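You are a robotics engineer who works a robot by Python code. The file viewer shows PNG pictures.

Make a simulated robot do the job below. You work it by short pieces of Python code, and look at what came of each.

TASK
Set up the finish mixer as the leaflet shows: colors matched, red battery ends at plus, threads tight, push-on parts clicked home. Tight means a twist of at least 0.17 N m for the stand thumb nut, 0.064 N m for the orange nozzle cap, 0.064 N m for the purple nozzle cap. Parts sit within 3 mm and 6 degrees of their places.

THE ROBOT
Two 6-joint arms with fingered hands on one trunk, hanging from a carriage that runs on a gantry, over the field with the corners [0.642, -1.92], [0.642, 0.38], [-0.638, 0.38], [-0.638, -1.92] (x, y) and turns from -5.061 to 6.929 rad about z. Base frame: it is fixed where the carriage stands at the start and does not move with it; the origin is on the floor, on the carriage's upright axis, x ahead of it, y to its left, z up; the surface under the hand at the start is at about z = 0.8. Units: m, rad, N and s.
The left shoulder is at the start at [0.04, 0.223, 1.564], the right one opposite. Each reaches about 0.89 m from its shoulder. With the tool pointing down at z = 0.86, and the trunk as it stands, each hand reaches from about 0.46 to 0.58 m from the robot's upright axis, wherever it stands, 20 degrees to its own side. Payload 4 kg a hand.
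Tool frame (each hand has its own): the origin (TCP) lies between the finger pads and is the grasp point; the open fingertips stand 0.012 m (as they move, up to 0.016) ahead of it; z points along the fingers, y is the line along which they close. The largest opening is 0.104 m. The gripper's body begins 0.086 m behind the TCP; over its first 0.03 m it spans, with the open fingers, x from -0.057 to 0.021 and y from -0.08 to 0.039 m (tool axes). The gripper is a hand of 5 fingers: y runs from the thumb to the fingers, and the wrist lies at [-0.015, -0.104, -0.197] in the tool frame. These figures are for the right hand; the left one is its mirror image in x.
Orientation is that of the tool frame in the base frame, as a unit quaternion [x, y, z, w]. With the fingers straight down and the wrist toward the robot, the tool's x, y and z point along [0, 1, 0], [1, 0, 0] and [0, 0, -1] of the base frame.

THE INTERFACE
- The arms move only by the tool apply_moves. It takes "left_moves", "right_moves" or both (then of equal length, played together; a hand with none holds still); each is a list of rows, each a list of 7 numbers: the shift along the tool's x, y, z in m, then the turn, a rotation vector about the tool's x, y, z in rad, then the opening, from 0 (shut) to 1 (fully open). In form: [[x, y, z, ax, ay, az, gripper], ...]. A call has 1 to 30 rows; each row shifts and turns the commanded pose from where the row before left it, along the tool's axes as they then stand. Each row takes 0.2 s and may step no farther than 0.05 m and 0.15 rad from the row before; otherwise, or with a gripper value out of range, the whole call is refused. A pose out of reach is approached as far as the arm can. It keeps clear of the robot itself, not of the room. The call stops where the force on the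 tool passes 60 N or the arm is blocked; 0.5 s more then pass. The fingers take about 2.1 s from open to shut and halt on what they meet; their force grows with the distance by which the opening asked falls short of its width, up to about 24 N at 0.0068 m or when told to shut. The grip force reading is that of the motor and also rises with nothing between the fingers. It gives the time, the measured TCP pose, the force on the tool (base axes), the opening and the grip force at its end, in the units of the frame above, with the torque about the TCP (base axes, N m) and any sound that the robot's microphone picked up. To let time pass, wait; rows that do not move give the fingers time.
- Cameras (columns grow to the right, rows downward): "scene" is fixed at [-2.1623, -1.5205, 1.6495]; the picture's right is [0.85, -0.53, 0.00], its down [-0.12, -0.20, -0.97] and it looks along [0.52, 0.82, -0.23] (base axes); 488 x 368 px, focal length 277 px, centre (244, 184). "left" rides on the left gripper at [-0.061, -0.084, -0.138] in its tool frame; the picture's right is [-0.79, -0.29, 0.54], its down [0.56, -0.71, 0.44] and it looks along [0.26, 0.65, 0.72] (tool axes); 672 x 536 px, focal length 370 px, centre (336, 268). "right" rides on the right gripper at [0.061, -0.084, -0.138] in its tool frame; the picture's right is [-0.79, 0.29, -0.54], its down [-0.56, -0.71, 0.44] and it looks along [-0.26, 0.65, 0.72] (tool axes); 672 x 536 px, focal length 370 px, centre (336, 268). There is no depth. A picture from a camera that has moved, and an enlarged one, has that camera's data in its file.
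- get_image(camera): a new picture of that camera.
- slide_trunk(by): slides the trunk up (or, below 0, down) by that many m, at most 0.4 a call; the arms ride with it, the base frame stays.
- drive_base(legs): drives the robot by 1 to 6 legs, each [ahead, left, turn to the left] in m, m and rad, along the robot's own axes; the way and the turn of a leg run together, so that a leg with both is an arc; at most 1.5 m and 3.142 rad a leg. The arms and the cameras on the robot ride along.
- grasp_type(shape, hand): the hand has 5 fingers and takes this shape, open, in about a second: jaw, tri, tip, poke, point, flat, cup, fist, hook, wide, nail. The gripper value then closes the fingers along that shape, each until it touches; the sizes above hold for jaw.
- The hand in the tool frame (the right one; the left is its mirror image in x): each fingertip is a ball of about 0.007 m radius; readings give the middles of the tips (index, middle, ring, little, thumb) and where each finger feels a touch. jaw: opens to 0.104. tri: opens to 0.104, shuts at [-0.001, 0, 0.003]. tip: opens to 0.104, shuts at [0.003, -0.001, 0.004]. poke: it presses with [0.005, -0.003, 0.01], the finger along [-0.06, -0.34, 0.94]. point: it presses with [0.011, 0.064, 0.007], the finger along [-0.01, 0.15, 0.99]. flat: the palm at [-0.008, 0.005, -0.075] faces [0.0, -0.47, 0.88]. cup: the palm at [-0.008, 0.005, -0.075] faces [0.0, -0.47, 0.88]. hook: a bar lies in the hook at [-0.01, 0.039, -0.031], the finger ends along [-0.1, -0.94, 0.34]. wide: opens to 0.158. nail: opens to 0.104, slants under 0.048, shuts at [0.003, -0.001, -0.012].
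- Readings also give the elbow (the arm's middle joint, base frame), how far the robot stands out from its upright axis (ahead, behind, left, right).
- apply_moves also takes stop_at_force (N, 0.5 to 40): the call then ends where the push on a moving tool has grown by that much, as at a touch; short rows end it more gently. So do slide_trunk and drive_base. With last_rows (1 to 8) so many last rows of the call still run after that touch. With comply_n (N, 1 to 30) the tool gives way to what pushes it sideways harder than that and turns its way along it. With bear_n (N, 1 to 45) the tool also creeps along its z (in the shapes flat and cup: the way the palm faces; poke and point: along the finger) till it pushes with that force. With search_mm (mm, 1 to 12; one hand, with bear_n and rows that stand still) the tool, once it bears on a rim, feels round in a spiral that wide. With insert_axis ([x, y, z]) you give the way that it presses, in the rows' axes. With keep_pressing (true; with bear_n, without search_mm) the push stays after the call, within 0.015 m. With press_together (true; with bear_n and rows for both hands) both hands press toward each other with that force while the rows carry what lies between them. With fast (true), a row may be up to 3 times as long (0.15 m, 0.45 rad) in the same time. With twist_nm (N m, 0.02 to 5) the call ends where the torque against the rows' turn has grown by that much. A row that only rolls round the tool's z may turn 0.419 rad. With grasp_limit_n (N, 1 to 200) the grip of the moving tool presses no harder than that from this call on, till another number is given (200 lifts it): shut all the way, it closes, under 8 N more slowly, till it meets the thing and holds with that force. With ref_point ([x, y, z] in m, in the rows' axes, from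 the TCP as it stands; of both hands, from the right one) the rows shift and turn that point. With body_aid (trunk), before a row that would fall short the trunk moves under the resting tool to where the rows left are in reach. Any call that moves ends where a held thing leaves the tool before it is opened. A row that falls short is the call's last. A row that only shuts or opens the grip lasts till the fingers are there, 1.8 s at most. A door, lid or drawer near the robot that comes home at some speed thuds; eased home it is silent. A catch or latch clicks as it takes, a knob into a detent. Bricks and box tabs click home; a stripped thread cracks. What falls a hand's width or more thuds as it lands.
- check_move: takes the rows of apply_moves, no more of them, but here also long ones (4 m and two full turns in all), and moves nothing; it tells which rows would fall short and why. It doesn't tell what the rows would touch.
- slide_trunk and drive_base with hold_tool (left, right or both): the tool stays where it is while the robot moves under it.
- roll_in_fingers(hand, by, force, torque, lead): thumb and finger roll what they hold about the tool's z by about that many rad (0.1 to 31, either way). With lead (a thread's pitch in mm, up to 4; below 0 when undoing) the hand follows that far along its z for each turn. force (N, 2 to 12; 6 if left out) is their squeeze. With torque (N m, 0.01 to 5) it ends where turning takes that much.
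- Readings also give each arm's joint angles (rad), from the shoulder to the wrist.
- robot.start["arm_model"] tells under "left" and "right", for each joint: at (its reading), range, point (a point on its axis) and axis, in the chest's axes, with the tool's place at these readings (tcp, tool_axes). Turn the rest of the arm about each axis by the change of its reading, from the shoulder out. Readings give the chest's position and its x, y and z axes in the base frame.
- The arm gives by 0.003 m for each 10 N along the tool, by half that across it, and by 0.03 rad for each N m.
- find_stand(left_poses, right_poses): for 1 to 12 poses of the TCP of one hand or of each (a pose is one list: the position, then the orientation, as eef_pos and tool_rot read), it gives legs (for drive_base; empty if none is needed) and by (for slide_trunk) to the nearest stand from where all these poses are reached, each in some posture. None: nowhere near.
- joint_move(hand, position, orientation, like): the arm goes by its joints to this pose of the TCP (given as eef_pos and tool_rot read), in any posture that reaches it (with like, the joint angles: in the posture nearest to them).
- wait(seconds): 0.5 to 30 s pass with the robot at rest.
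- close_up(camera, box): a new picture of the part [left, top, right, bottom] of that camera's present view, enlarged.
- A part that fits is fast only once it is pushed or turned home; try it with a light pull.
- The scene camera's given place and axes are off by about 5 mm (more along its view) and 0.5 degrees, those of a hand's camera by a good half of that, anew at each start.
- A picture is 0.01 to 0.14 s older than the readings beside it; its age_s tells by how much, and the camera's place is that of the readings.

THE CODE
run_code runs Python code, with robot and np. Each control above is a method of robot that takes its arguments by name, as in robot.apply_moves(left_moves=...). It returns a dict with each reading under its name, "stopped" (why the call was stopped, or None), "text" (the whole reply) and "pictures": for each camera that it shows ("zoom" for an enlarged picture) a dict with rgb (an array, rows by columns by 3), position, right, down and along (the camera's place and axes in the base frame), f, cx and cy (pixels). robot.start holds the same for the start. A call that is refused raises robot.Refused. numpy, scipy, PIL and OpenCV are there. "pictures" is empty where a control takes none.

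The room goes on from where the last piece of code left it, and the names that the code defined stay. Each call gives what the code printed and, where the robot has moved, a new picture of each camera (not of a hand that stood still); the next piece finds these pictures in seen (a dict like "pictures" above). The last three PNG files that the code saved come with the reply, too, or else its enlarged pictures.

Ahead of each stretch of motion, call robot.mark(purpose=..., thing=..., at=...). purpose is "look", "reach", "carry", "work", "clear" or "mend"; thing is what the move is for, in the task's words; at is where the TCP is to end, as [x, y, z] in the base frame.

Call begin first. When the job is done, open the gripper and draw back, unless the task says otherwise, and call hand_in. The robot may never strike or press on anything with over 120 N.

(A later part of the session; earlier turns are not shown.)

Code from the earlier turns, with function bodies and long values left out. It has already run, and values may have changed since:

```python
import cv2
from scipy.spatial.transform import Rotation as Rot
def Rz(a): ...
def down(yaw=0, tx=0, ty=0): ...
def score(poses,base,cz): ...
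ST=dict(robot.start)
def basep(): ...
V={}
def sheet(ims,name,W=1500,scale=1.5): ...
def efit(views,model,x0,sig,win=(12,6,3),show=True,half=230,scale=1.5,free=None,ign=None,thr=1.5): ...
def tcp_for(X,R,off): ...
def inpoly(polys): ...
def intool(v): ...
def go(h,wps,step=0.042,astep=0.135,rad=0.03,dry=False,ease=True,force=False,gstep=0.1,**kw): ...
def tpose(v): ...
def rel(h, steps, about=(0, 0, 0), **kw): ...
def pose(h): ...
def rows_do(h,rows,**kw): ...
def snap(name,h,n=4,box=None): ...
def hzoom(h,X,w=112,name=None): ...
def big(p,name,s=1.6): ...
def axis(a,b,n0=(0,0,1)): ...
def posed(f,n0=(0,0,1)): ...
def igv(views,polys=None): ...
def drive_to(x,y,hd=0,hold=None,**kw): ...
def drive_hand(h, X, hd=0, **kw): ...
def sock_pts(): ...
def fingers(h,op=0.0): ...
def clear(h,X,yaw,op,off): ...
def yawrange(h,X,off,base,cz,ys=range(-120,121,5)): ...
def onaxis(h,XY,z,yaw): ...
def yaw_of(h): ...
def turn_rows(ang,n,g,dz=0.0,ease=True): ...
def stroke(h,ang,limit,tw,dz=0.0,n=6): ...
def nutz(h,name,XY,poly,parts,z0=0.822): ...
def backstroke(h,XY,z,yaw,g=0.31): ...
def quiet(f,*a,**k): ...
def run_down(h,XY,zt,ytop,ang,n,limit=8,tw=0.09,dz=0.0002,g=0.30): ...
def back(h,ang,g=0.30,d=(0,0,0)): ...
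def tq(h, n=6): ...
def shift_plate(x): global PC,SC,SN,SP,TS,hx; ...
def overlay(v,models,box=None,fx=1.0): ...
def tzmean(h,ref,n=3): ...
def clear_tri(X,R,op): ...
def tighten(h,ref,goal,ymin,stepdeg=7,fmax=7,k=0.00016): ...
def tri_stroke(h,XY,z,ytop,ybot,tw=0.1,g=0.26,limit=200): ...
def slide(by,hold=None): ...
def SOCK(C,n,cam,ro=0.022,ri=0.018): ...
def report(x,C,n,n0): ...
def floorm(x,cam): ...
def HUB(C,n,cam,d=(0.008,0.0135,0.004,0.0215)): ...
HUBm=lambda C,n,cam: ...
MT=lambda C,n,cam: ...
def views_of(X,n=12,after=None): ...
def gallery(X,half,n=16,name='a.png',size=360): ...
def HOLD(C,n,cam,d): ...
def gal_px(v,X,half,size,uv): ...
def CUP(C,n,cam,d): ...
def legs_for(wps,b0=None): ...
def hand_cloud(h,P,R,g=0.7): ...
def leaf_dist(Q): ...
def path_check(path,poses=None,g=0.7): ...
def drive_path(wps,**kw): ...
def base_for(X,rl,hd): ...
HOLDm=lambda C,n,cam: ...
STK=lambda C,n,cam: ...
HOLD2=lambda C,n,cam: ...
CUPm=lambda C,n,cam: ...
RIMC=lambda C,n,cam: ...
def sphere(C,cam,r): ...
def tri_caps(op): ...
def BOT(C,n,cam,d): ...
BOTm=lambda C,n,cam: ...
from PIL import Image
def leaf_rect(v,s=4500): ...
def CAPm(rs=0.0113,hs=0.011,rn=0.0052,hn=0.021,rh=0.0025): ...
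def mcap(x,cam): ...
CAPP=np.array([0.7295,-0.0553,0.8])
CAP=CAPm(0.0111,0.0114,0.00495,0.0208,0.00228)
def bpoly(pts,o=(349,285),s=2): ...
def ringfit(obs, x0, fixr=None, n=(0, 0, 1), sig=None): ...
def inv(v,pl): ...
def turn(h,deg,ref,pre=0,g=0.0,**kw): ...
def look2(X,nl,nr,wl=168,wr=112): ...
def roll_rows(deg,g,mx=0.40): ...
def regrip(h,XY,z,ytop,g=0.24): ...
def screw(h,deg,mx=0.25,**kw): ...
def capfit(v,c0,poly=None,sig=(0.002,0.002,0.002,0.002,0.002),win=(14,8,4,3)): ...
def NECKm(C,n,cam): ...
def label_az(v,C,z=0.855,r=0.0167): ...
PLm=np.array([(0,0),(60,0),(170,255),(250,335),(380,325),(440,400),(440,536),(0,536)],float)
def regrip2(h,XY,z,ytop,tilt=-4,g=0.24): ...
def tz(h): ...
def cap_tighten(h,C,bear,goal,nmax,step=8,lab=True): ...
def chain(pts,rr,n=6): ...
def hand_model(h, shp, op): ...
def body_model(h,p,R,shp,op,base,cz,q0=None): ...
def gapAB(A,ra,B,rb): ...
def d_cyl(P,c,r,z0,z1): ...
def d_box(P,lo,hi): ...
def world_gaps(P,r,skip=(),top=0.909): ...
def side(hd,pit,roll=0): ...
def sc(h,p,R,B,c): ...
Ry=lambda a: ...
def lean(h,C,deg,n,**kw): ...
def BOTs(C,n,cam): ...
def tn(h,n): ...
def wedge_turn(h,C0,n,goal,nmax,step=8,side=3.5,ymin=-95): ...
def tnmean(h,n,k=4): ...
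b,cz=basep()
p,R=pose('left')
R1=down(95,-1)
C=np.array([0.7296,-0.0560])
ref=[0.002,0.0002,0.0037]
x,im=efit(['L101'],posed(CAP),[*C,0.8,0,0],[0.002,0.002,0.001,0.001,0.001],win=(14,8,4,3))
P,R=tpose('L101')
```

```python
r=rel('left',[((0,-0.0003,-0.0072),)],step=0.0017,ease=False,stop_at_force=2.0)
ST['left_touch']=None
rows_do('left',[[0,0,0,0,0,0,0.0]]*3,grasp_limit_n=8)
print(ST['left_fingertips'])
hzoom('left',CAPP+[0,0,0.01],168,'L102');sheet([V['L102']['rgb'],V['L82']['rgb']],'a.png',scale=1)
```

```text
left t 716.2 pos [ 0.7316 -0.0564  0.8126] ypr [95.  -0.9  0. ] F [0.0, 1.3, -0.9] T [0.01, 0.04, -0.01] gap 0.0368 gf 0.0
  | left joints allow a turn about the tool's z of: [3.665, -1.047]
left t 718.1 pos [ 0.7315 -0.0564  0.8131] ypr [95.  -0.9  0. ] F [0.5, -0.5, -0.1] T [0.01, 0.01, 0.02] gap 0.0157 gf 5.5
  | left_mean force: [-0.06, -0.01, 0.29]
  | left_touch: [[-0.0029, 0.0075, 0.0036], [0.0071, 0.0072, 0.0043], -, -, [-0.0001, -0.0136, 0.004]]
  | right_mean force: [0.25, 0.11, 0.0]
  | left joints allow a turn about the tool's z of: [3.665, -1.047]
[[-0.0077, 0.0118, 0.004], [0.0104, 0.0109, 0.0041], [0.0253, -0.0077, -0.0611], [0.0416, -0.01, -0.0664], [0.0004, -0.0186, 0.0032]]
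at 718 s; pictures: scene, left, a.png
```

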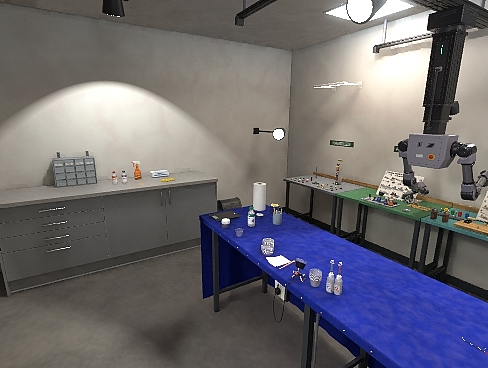

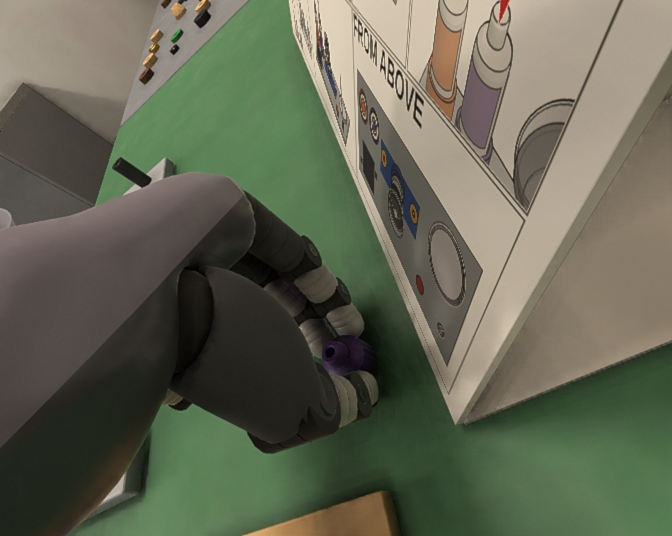

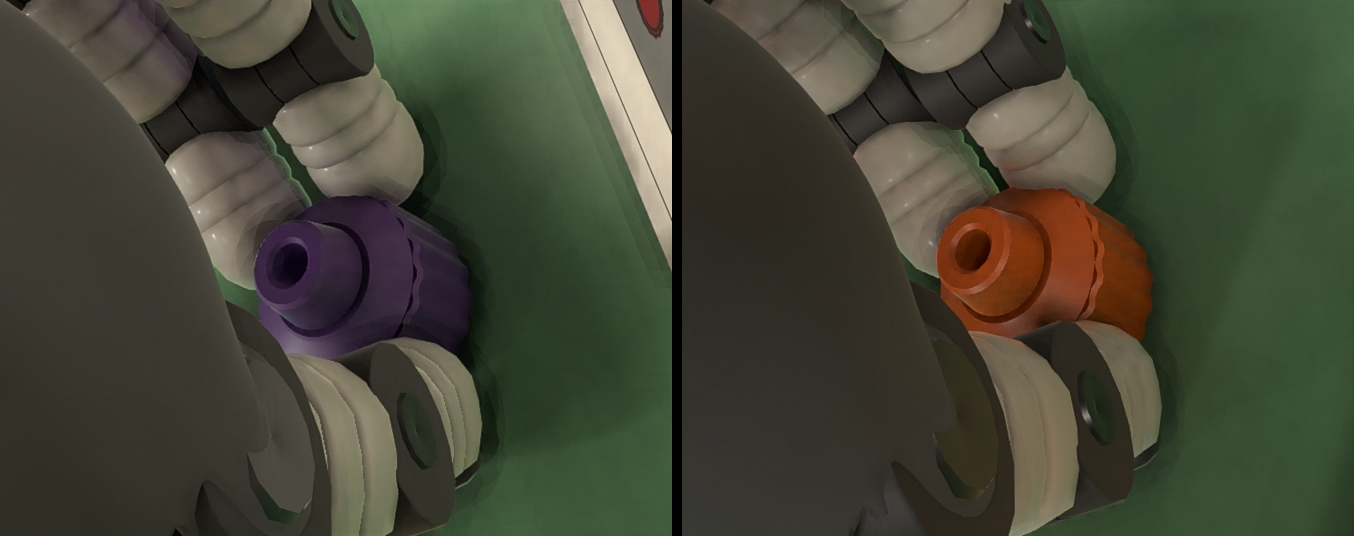

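```python
p,R=pose('left');R2=Rz(np.radians(122-yaw_of('left')))@R
robot.mark(purpose='carry',thing='purple nozzle cap',at=[0.4605,0.009,0.91])
go('left',[(p+[0,0,0.06],R,0.0),(np.array([p[0]-0.003,p[1],0.931]),R2,0.0)],rad=0.03)
print(ST['left_fingertips'],ST['left_touch'])
if ST['left_finger_gap']>0.009:
    drive_hand('left',tcp_for([0.4605,0.009,0.92],pose('left')[1],[0.0018,-0.0015,0.0131]))
    hzoom('left',np.array([0.4605,0.009,0.91]),112,'L103');hzoom('right',np.array([0.4605,0.009,0.905]),112,'R104')
    Image.fromarray(cv2.resize(V['L103']['rgb'],None,fx=2,fy=2,interpolation=cv2.INTER_CUBIC)).save('a.png')
    Image.fromarray(cv2.resize(V['R104']['rgb'],None,fx=2,fy=2,interpolation=cv2.INTER_CUBIC)).save('b.png')
```

```text
left t 719.8 pos [ 0.7287 -0.0566  0.9308] ypr [122.1  -0.9  -0.1] F [0.3, -0.1, 0.5] T [0.02, -0.03, 0.02] gap 0.0151 gf 7.8
  | left_touch: [[-0.0032, 0.0091, 0.0027], [0.0068, 0.0072, 0.0026], -, -, [-0.0015, -0.0127, 0.0027]]
  | left joints allow a turn about the tool's z of: [4.014, -0.175]
[[-0.007, 0.0118, 0.0032], [0.0104, 0.0109, 0.0041], [0.0274, -0.004, -0.0655], [0.0427, -0.0071, -0.0702], [-0.0013, -0.0181, 0.0024]] [[-0.0032, 0.0091, 0.0027], [0.0068, 0.0072, 0.0026], None, None, [-0.0015, -0.0127, 0.0027]]
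base [ 0.0141 -0.3369  0.0039] 1.4263 None L [0.4588 0.0121 0.9302] R [ 0.4836 -0.4543  1.0304]
at 722 s; pictures: scene, right, left, a.png, b.png
```

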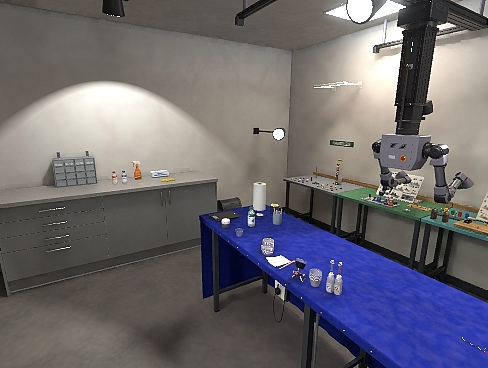

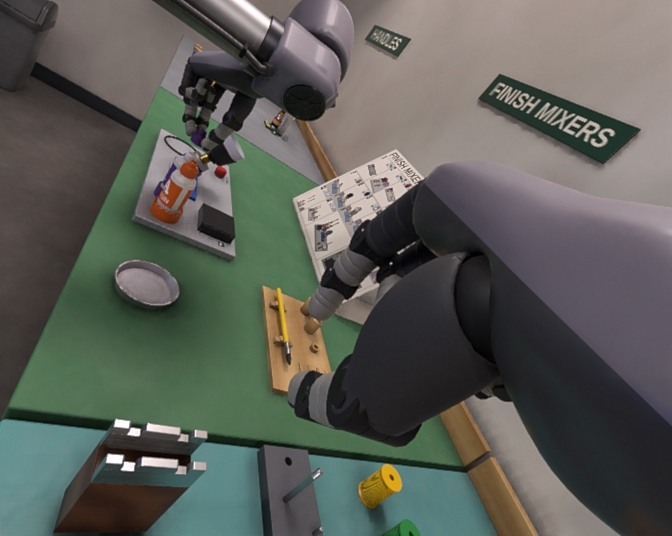

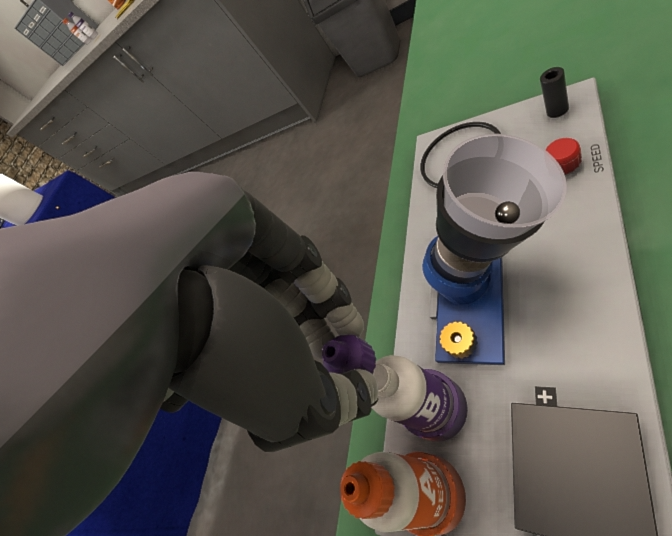

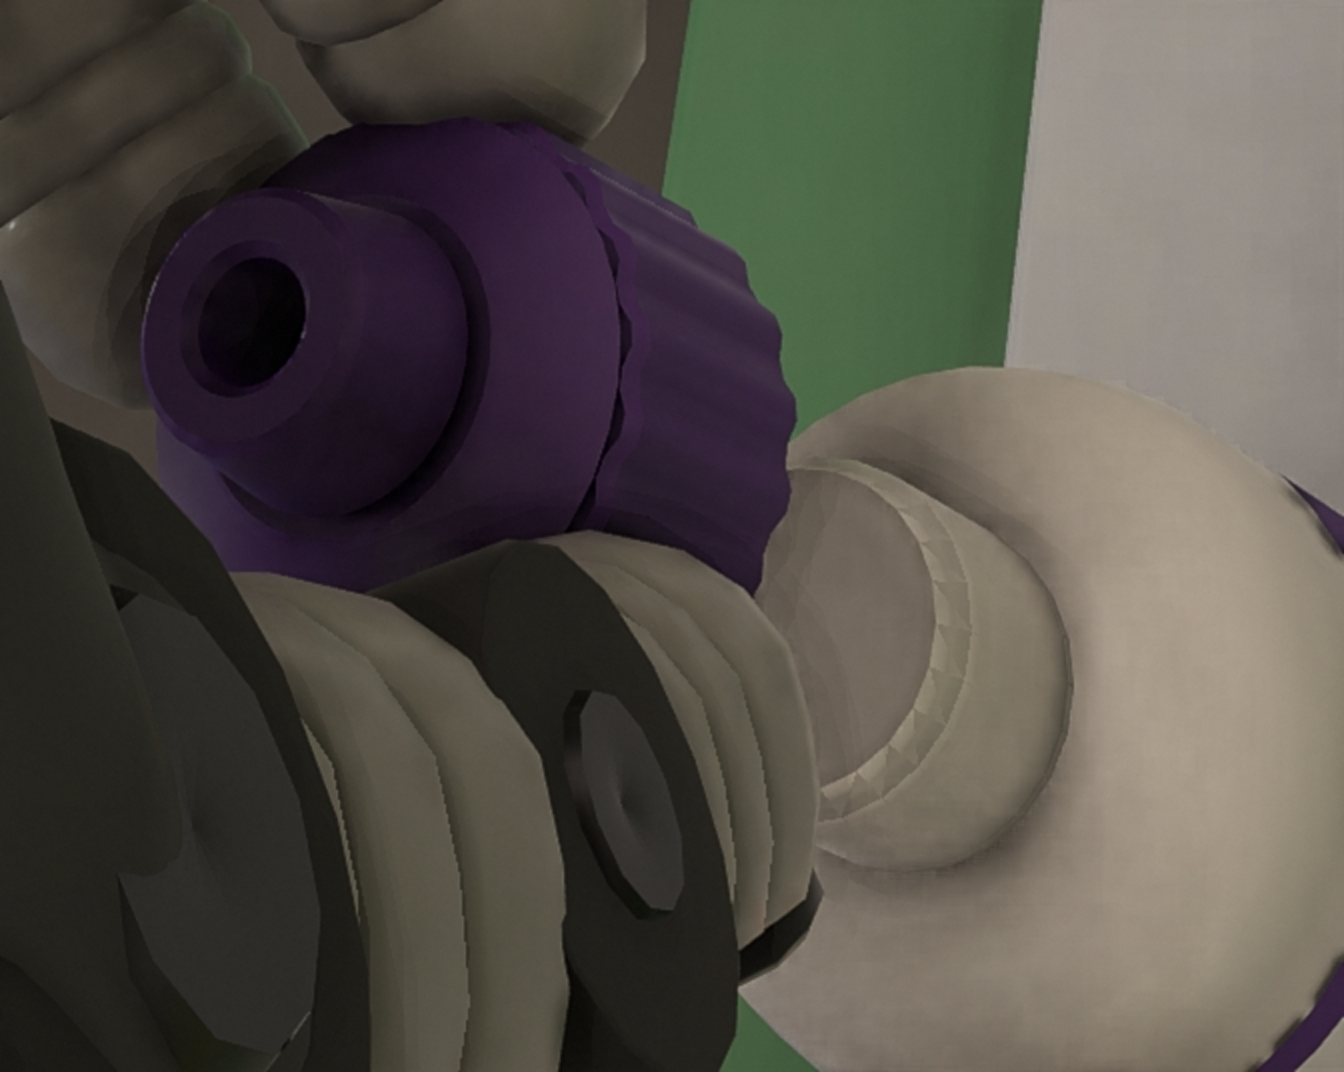

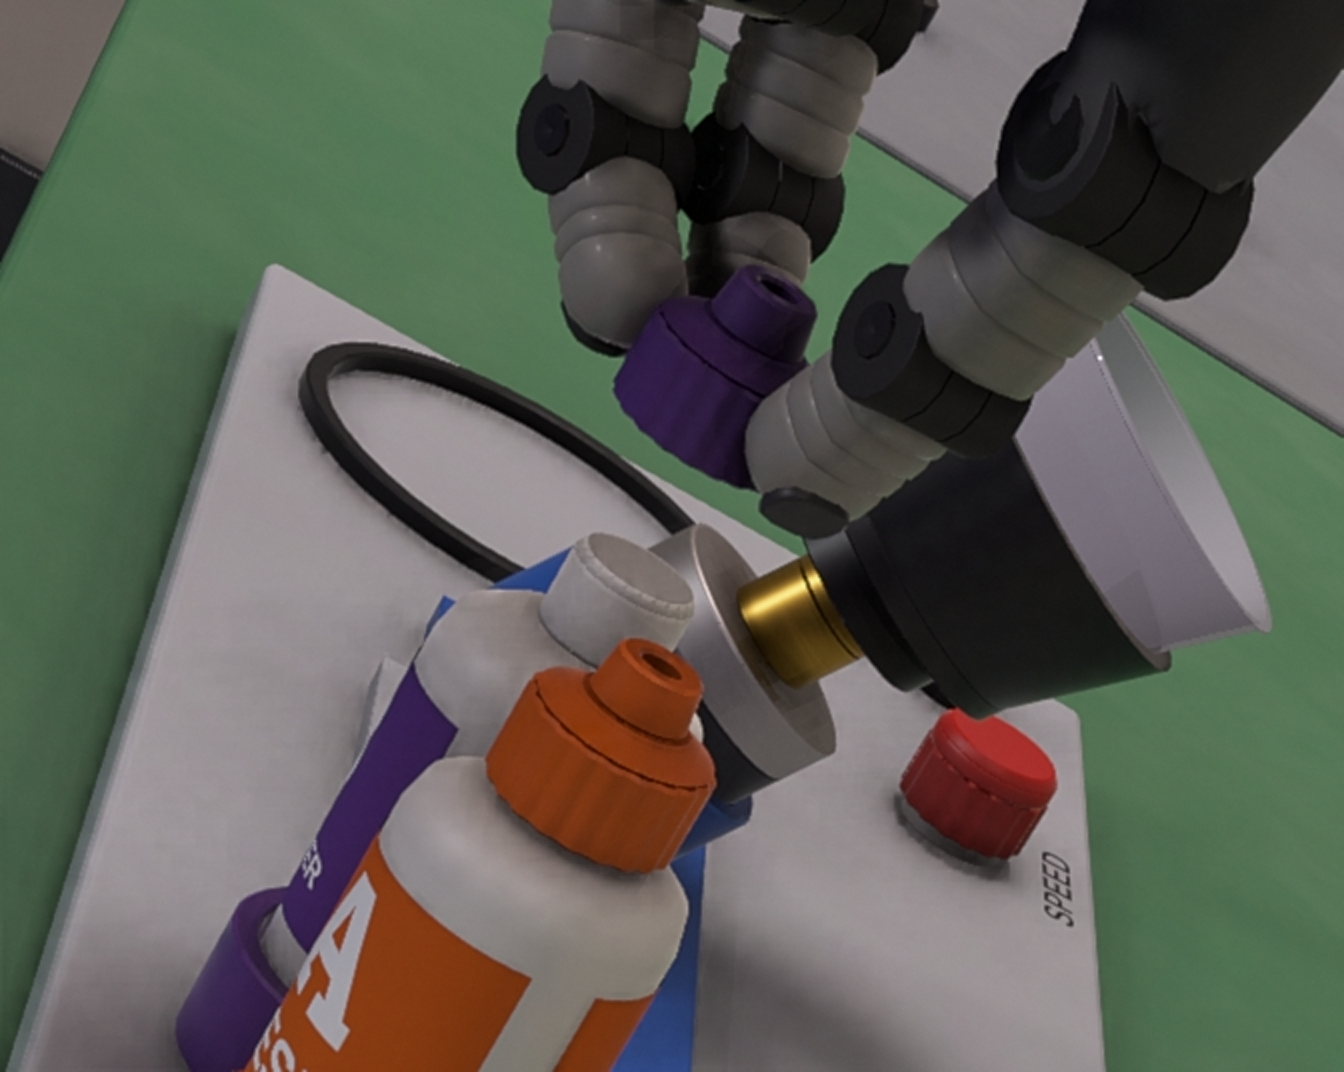

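```python
nL=np.array([(800,469),(835,471),(875,491),(910,530),(930,580),(932,640),(918,695),(885,748),(830,785)])/2
nR=np.array([(600,534),(625,539),(660,558),(683,582),(689,599),(675,604),(645,596),(610,571),(592,552),(590,541)])/2
xn=ringfit([('L103',nL,0,0),('R104',nR,0,0)],[0.4605,0.009,0.899,0.0067])
thL=[(0,280),(60,420),(150,460),(230,570),(370,590),(510,535),(600,528),(700,555),(790,640),(820,820),(820,1072),(0,1072)]
thR=[(745,440),(760,400),(820,360),(840,300),(900,260),(1000,300),(1000,540),(760,540)]
P,R=pose('left');c0=P+R@[0.0015,-0.0015,0.0131]
x,im2=efit(['L103','R104'],posed(CAP),[*c0,0,0],[0.002,0.002,0.002,0.03,0.03],win=(14,8,5,3),ign=igv(['L103','R104'],{'L103':[np.array(thL)/2],'R104':[np.array(thR)/2]}));print(x*1e3,R.T@(x[:3]-P)*1e3);xc=x
sheet(im2,'a.png',scale=1)
```

```text
rms mm 0.230819709298017 [459.9646   7.9828 899.2542   6.7204]
[458.4482  10.2955 917.8616  19.9701 -41.4179] [ 1.2844 -1.5533 12.328 ]
at 722 s; pictures: a.png
```

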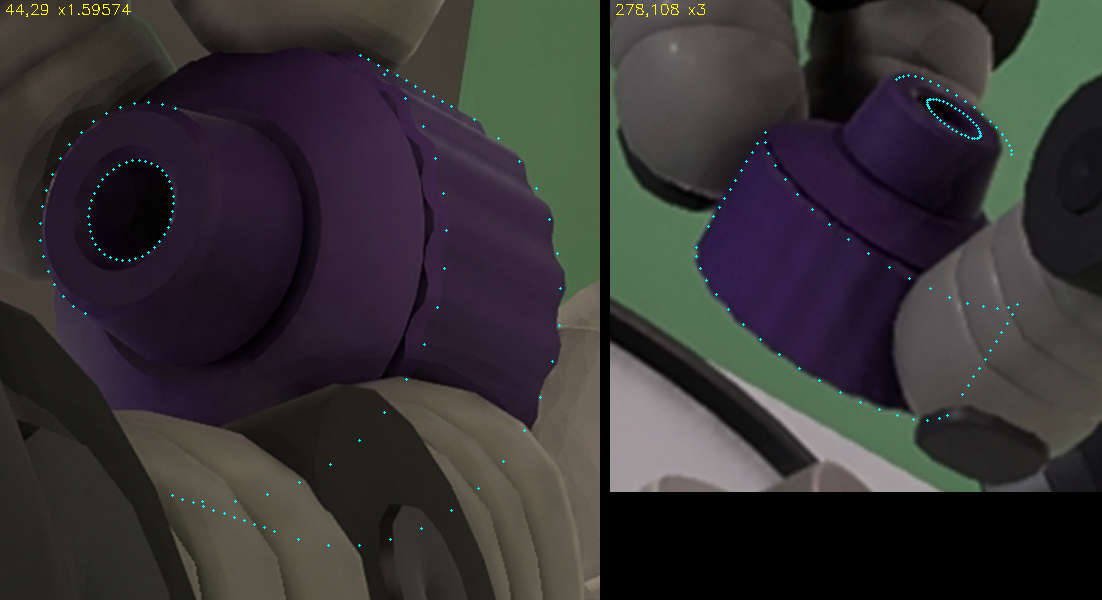

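```python
def capin(v,poly,x0=(0.0015,-0.001,0.013)):
    p=intool(v);m=posed(CAP,(0,0,-1))
    x,im=efit([p],m,[*x0,0,0],[0.002,0.002,0.0007,0.05,0.05],win=(14,8,5,3),ign=lambda ci,q:inpoly([np.array(poly,float)])(0,q)|(q[:,0]<2)|(q[:,1]>534));print(v,x[:3]*1e3,np.degrees(axis(x[3],x[4],(0,0,-1))[:2]));return im
ims=capin('L102',[(0,0),(60,0),(215,300),(280,352),(385,340),(470,340),(480,536),(0,536)])+capin('L103',np.array(thL)/2)+capin('L82',[(0,0),(60,0),(235,280),(290,330),(385,318),(470,335),(480,536),(0,536)])+capin('L84',np.array([(0,140),(130,445),(230,490),(310,600),(450,620),(585,565),(760,590),(840,640),(890,820),(890,1072),(0,1072)])/2)
sheet(ims,'a.png',scale=1)
```

```text
L102 [ 1.6202 -1.5387 12.9522] [ 0.8055 -0.8488]
L103 [ 1.1293 -1.8153 12.2317] [ 0.5021 -1.132 ]
L82 [ 2.2723 -0.1106 12.7811] [-0.3835  0.3409]
L84 [ 2.1944 -0.3054 12.6718] [-0.1753  0.2654]
at 722 s; pictures: a.png
```

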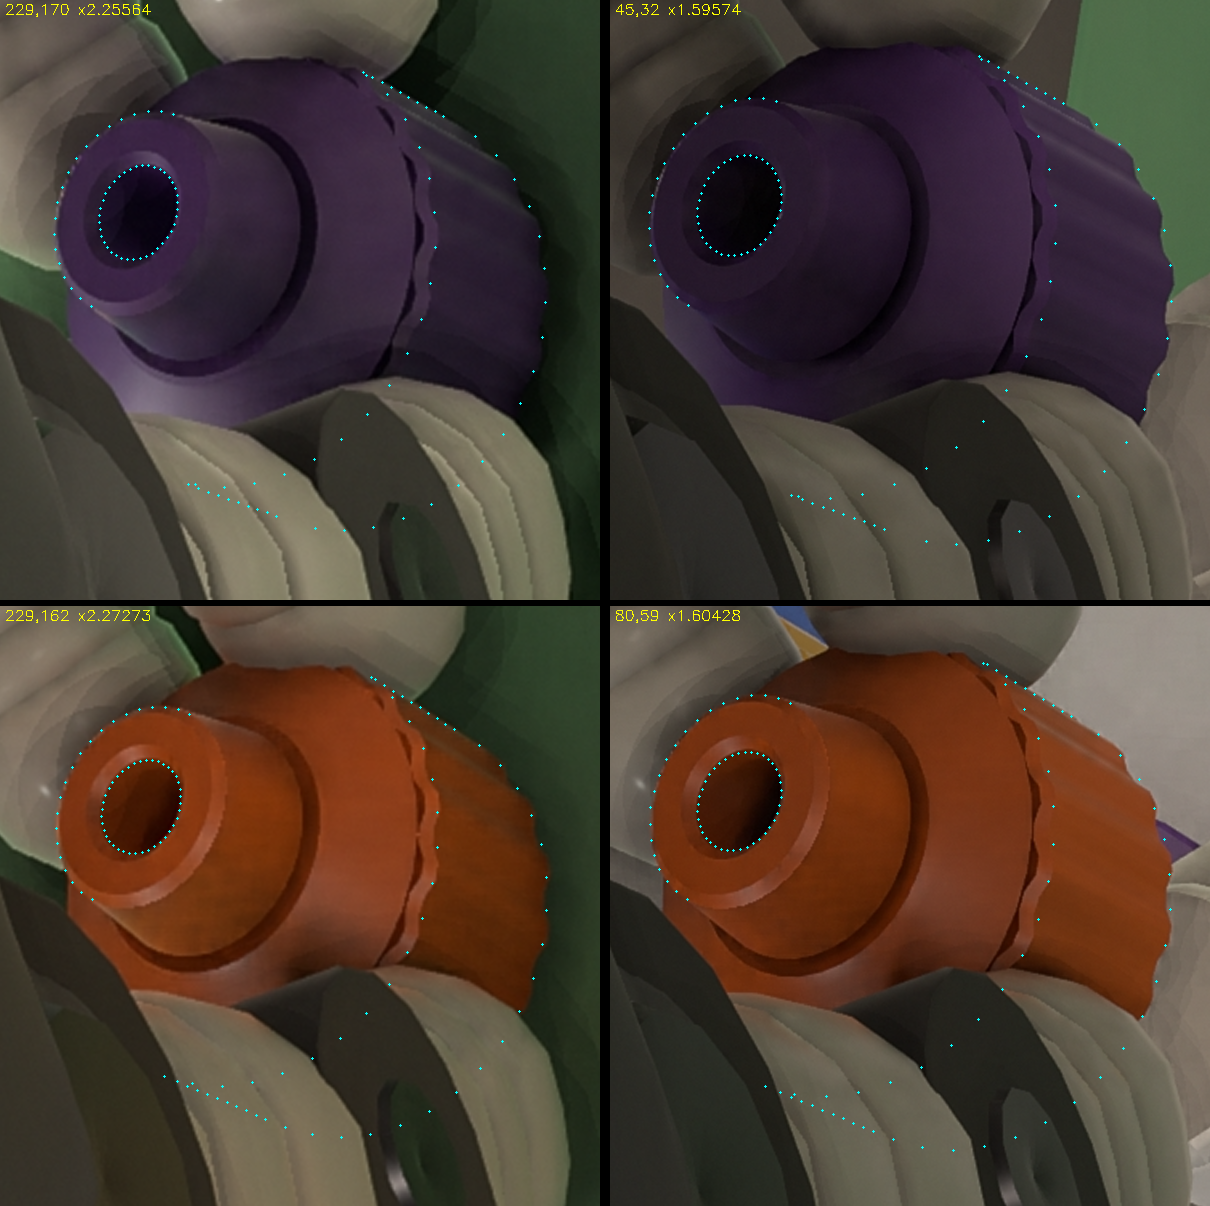

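```python
ref=[0.0012,-0.0016,0.0037]
rel('left',[((0.0014,-0.0022,-0.0155),)],step=0.008)
r=rel('left',[((0,0,-0.014),)],step=0.0016,ease=False,stop_at_force=2.5)
look2(np.array([0.4605,0.009,0.89]),'L104','R105')
```

```text
left t 722.9 pos [0.46   0.0094 0.9144] ypr [122.1  -1.   -0.1] F [-0.4, -0.2, 0.1] T [-0.03, 0.03, 0.0] gap 0.0151 gf 7.9
  | left_touch: [[-0.0026, 0.0077, 0.0025], [0.0069, 0.007, 0.0027], -, -, [-0.0009, -0.013, 0.0025]]
  | left joints allow a turn about the tool's z of: [4.189, -0.175]
left t 725.0 pos [0.4588 0.0099 0.9068] ypr [122.1  -0.9  -0.1] F [0.1, -0.2, 2.1] T [0.0, 0.01, 0.0] gap 0.0151 gf 8.0
  STOPPED: stopped in row 8 (left hand): the force on the tool changed by as much as was asked; the commanded pose now lies on the row's line, as far along as the tool got
  | left_touch: [[-0.0031, 0.0082, 0.0033], [0.0069, 0.0065, 0.0027], -, -, [-0.001, -0.0114, 0.0025]]
  | left joints allow a turn about the tool's z of: [4.189, -0.349]
  | stopped in row 8 (left hand): the force on the tool changed by as much as was asked; the commanded pose now lies on the row's line, as far along as the tool got
at 725 s; pictures: scene, left, a.png
```

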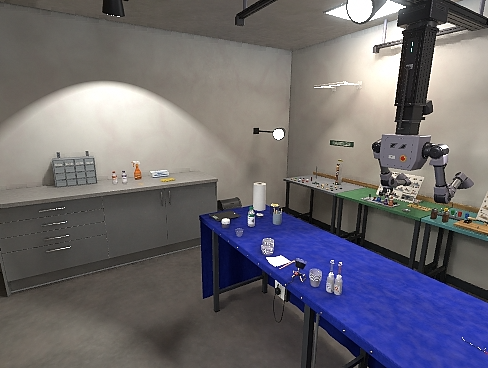

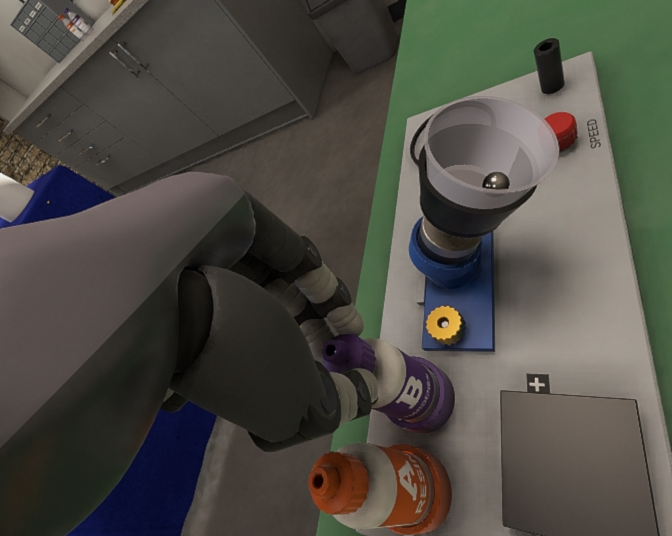

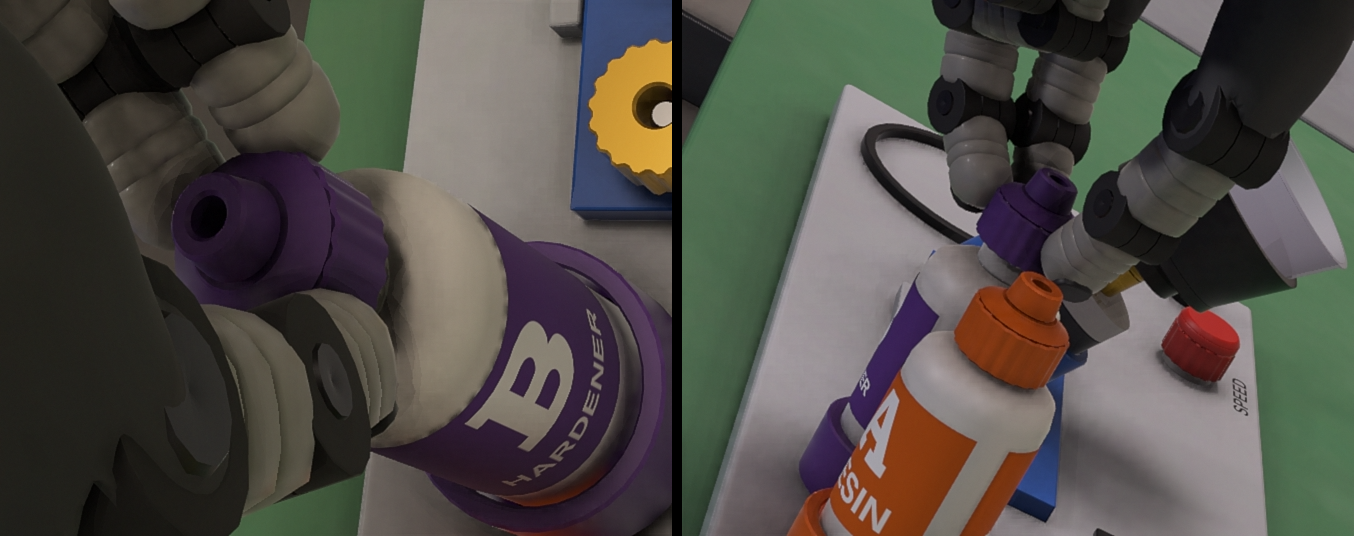

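```python
robot.mark(purpose='work',thing='purple nozzle cap',at=[0.46,0.009,0.905])
r=turn('left',166,ref,bear_n=4,twist_nm=0.07,grasp_limit_n=12)
look2(np.array([0.4605,0.009,0.88]),'L105','R106')
```

```text
left t 729.5 pos [0.4604 0.0059 0.905 ] ypr [-44.1  -1.4  -0.1] F [-0.3, 0.9, 3.3] T [0.05, -0.03, 0.02] gap 0.0147 gf 12.0
  | left_touch: [[-0.0033, 0.0076, 0.0041], [0.0075, 0.0065, 0.0027], -, -, [-0.0009, -0.0122, 0.0032]]
  | left joints allow a turn about the tool's z of: [1.396, -3.142]
at 729 s; pictures: scene, left, a.png
```

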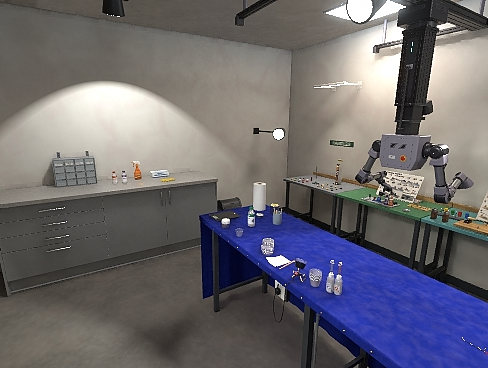

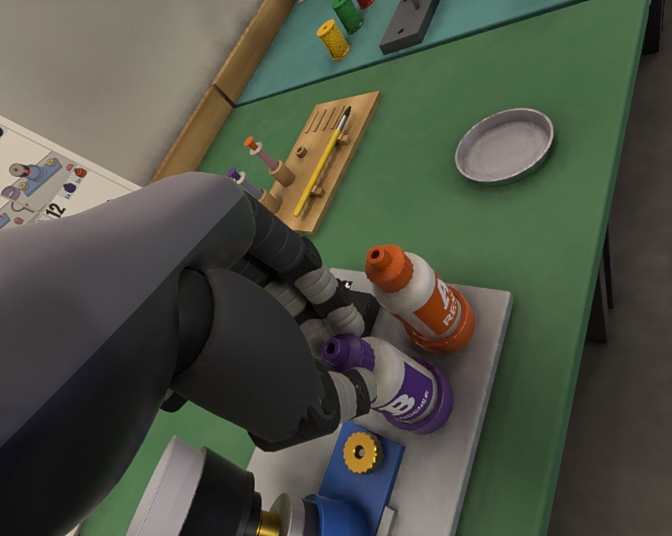

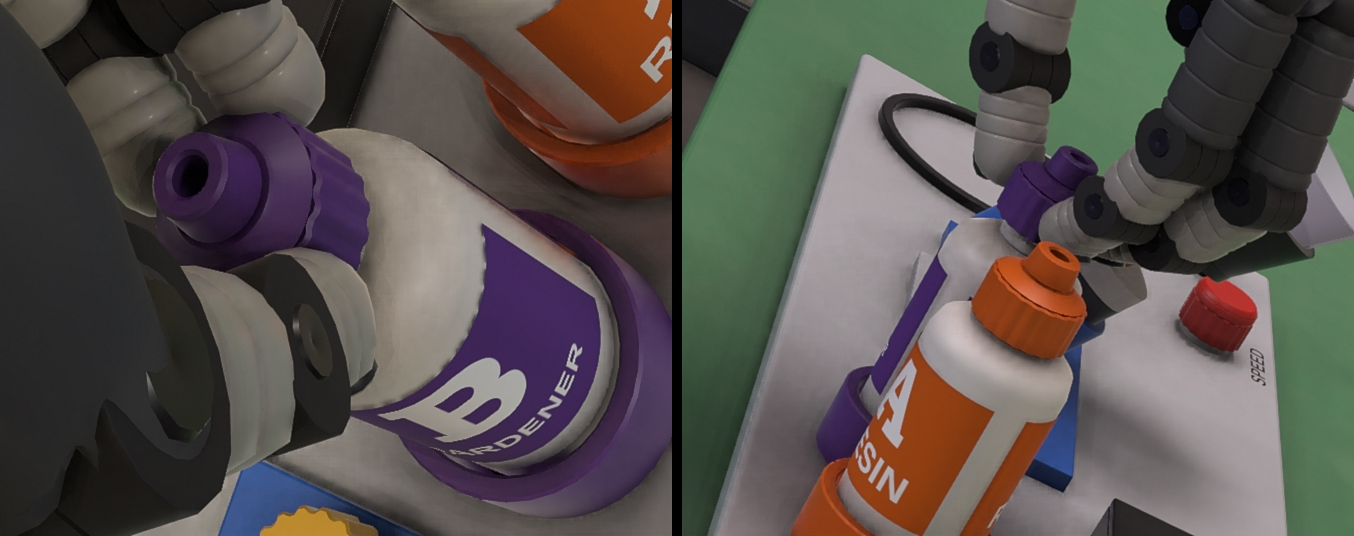

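```python
ref=[0.0018,0.0002,0.0037]
def regrip3(h,XY,z,ytop,g=0.235):
    y0=yaw_of(h);R0=down(y0);p,R=pose(h);Fz=max(0,ST[h+'_ft_force'][2])
    X=p+R@np.array(ref);d=R.T@(np.array([XY[0],XY[1],z])-X);rv=Rot.from_matrix(R.T@R0).as_rotvec()
    rows=[[0,0,-0.0004*Fz,0,0,0,0.0],[0,0,0,0,0,0,g],[*map(float,d),*map(float,rv),g]]+roll_rows(y0-ytop,g)
    ST[h+'_touch']=None
    return rows_do(h,rows,ref_point=ref)
def cap_now(C,zb,name):
    hzoom('left',np.array([C[0],C[1],0.885]),168,name)
    x,im=efit([name],posed(CAP),[C[0],C[1],zb,0,0],[0.002,0.002,0.0006,0.002,0.002],win=(16,8,4,3),ign=igv([name],{name:[PLm]}))
    P,R=tpose(name);ct=R.T@(x[:3]+[0,0,0.0075]-P);print(name,x[:3]*1e3,'tool',ct*1e3);return x[:3],ct,im
CP=np.array([0.4600,0.0082]);zb=0.8930
regrip3('left',CP,zb+0.0075,122)
c,ct,im=cap_now(CP,zb,'L106');hzoom('right',np.array([0.4605,0.009,0.88]),112,'R107');sheet(im+[V['R107']['rgb']],'a.png',scale=1)
```

```text
left t 733.0 pos [0.4622 0.0089 0.9043] ypr [121.9  -0.2   0. ] F [-0.7, -0.3, 0.7] T [0.01, -0.02, -0.01] gap 0.0256 gf 0.0
  | left joints allow a turn about the tool's z of: [4.189, -0.349]
L106 [460.0652   7.8676 891.5053] tool [2.327  0.2435 5.3242]
at 733 s; pictures: scene, left, a.png
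```

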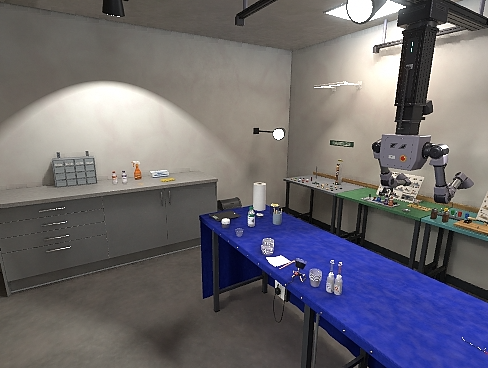

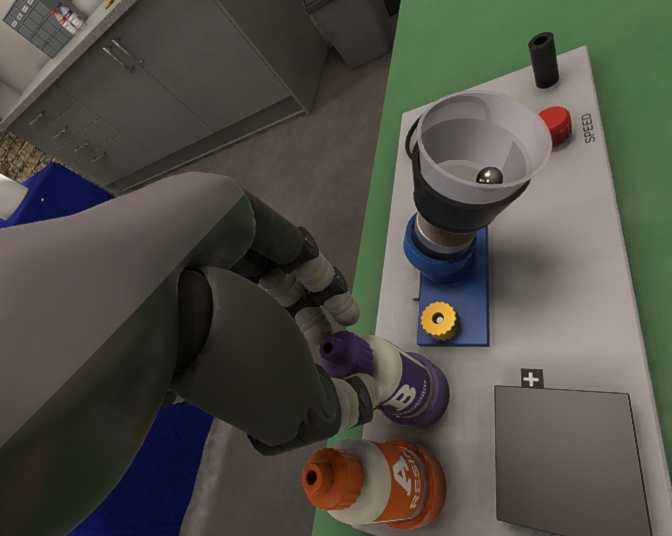

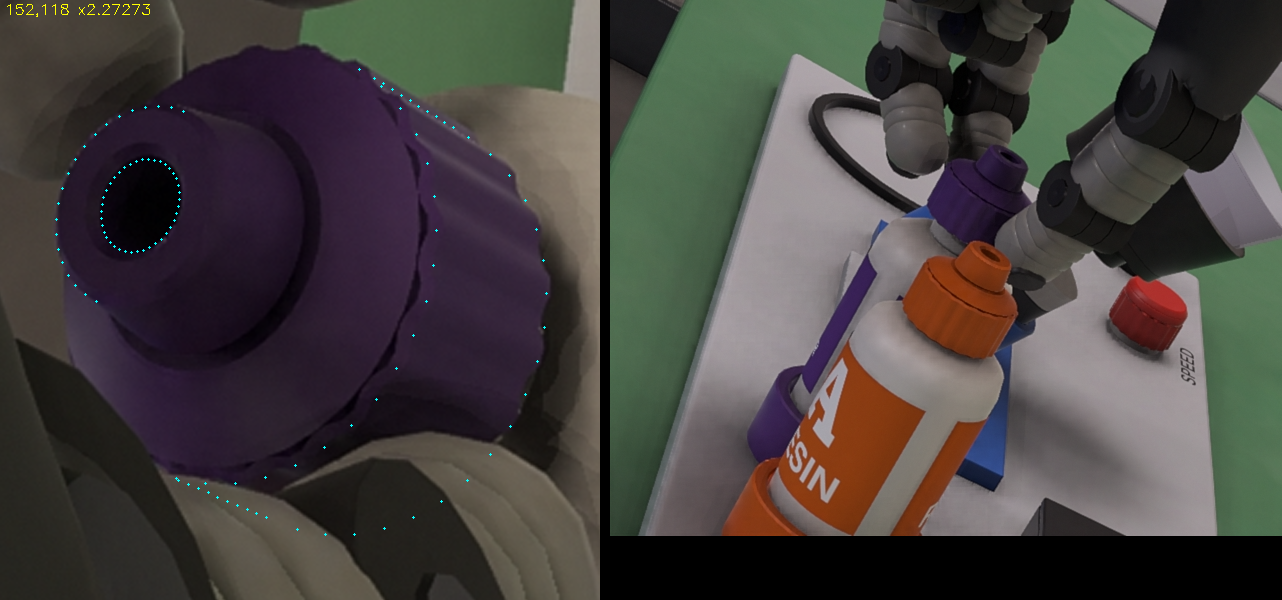

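```python
def stroke_down(ct,bear=6,deg=166,mx=0.2,tw=0.06):
    d=np.clip(ct-np.array(ref),-0.002,0.002)*[1,1,0.7]
    quiet(rows_do,'left',[[*map(float,d),0,0,0,0.18]]+[[0,0,0,0,0,0,0.0]]*2,grasp_limit_n=200)
    ST['left_touch']=None
    return rows_do('left',roll_rows(deg,0.0,mx),ref_point=ref,bear_n=bear,twist_nm=tw)
ims=[]
for k in range(2):
    r=stroke_down(ct)
    zb-=0.00135
    if r['stopped']: break
    regrip3('left',CP,zb+0.0070,122)
    c,ct,im=cap_now(CP,zb,'L%d'%(107+k));ims+=im
    hzoom('right',np.array([0.4605,0.009,0.88]),112,'R%d'%(108+k));ims.append(V['R%d'%(108+k)]['rgb'])
    if np.abs(ct-ref).max()>0.0035: break
sheet(ims,'a.png',scale=1)
```

```text
left t 738.2 pos [0.4594 0.0074 0.9003] ypr [-43.9   0.2   0.3] F [-0.6, -0.2, 6.3] T [0.0, -0.01, 0.0] gap 0.0157 gf 24.3
  | left_touch: [[-0.0032, 0.009, 0.0033], [0.0093, 0.011, 0.0026], -, -, [0.0012, -0.0081, 0.0014]]
  | left joints allow a turn about the tool's z of: [1.396, -3.142]
left t 741.5 pos [0.4601 0.0088 0.9026] ypr [122.1   0.    0.3] F [-0.9, -0.3, 0.4] T [0.0, 0.0, 0.02] gap 0.023 gf 0.0
  | left joints allow a turn about the tool's z of: [4.189, -0.349]
L107 [459.1652   9.3167 890.2515] tool [0.484  0.9663 4.898 ]
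left t 746.4 pos [0.4596 0.0082 0.9009] ypr [-44.2  -0.    0. ] F [-0.1, 0.4, 5.3] T [-0.01, -0.03, 0.03] gap 0.015 gf 24.1
  | left_touch: [[-0.0037, 0.01, 0.0024], [0.0072, 0.0097, 0.0032], -, -, [0.0004, -0.0089, 0.0019]]
  | left joints allow a turn about the tool's z of: [1.396, -3.316]
left t 749.7 pos [0.4594 0.008  0.9013] ypr [121.9  -0.4   0.4] F [-0.2, 0.5, -0.6] T [0.04, 0.0, -0.04] gap 0.0247 gf 0.0
  | left joints allow a turn about the tool's z of: [4.189, -0.349]
L108 [459.2403   8.495  890.0334] tool [-0.134   0.5247  3.7562]
at 750 s; pictures: scene, left, a.png
```

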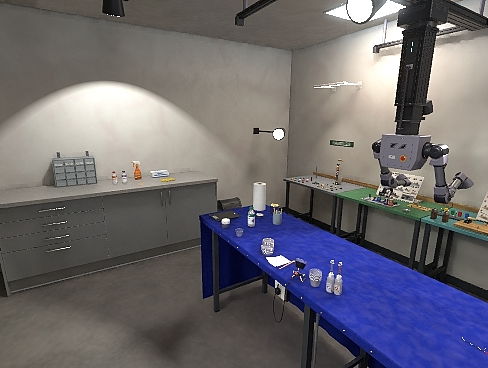

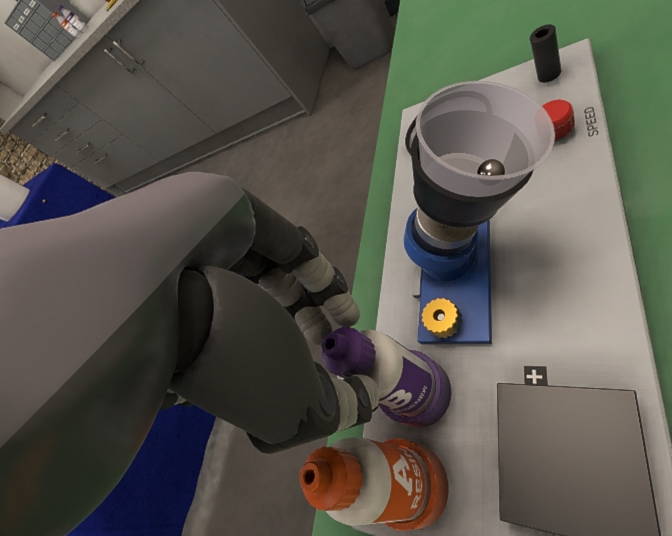

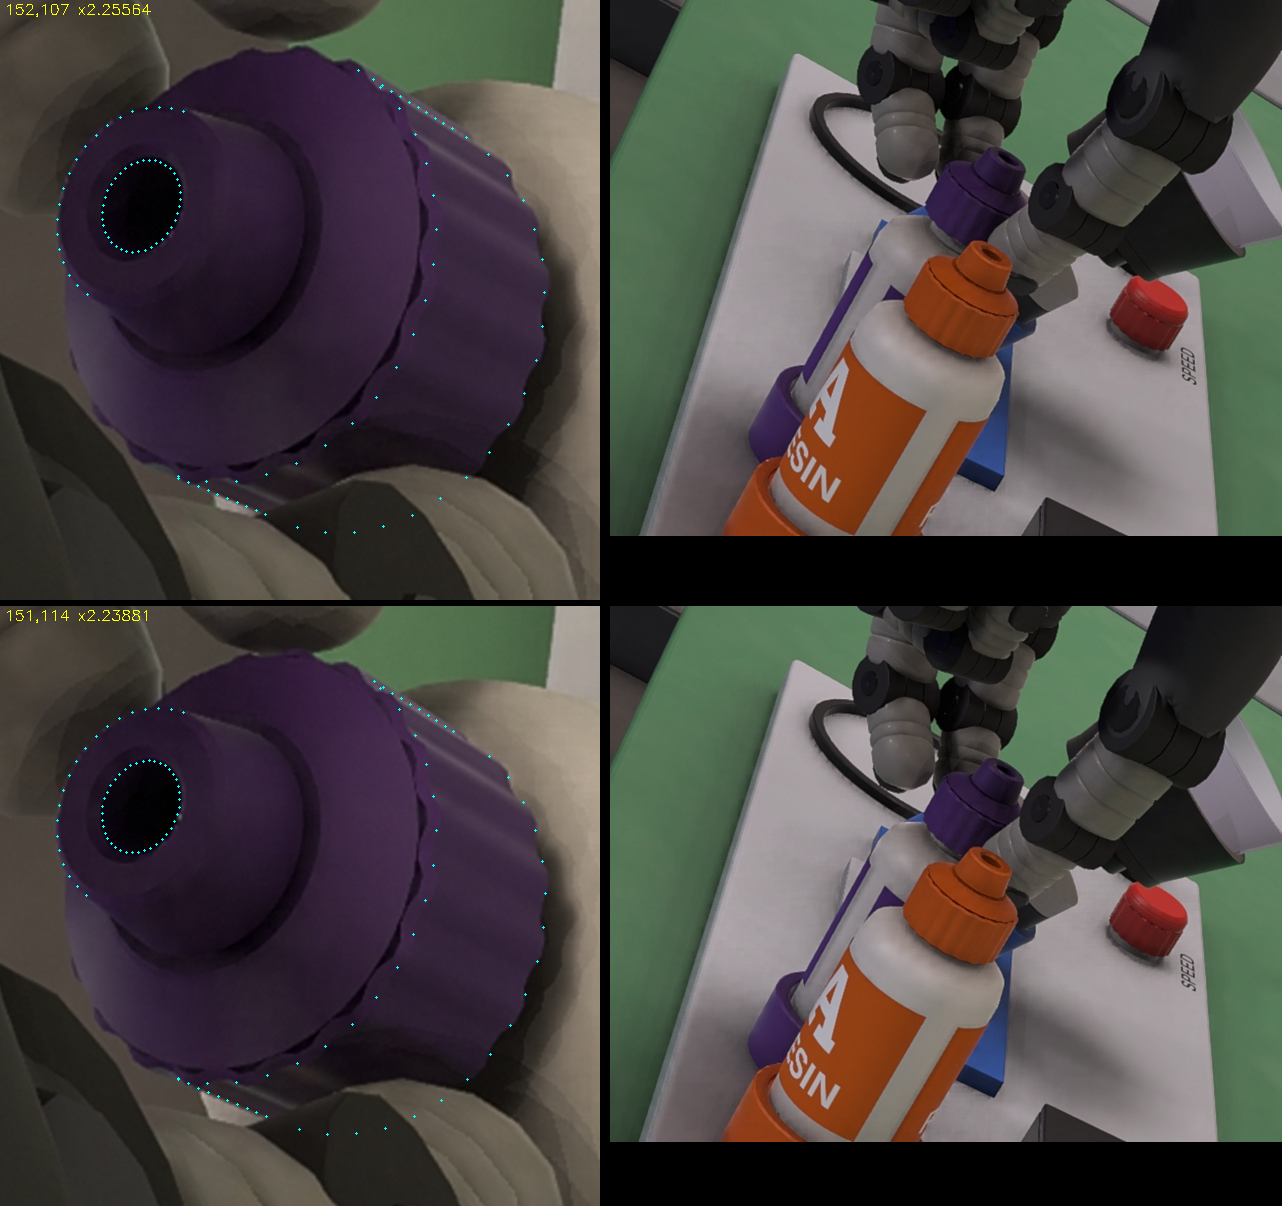

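```python
b,cz=basep()
print([(y,np.round(score([('left',tcp_for([0.468,0.0085,0.895],Ry(6.5)@down(y,-3),ref),Ry(6.5)@down(y,-3))],b,cz)[0],3)) for y in range(120,-50,-20)])
CP=np.array([0.4600,0.0085])
r=stroke_down(ct)
zb-=0.00135
if not r['stopped']:
    regrip3('left',CP,zb+0.0068,115)
    c,ct,im=cap_now(CP,zb,'L109');hzoom('right',np.array([0.4605,0.009,0.88]),112,'R110');sheet(im+[V['R110']['rgb']],'a.png',scale=1)
```

```text
[(120, np.float64(0.067)), (100, np.float64(0.103)), (80, np.float64(0.103)), (60, np.float64(0.131)), (40, np.float64(0.132)), (20, np.float64(0.134)), (0, np.float64(0.132)), (-20, np.float64(0.126)), (-40, np.float64(0.127))]
left t 754.5 pos [0.4588 0.0077 0.8977] ypr [-44.1  -0.1  -0.1] F [-0.5, -0.6, 5.5] T [0.03, 0.01, 0.01] gap 0.0138 gf 23.8
  | left_touch: [[-0.0027, 0.0093, 0.0032], [0.0093, 0.01, 0.0022], -, -, [0.0007, -0.0096, 0.0016]]
  | left joints allow a turn about the tool's z of: [1.396, -3.316]
left t 757.8 pos [0.4606 0.0087 0.8992] ypr [114.9  -0.4  -0. ] F [0.3, 0.8, -0.8] T [-0.01, 0.01, 0.0] gap 0.0242 gf 0.1
  | left joints allow a turn about the tool's z of: [4.189, -0.524]
L109 [458.6165   8.2653 887.833 ] tool [1.9748 0.4357 3.8401]
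at 758 s; pictures: scene, left, a.png
```

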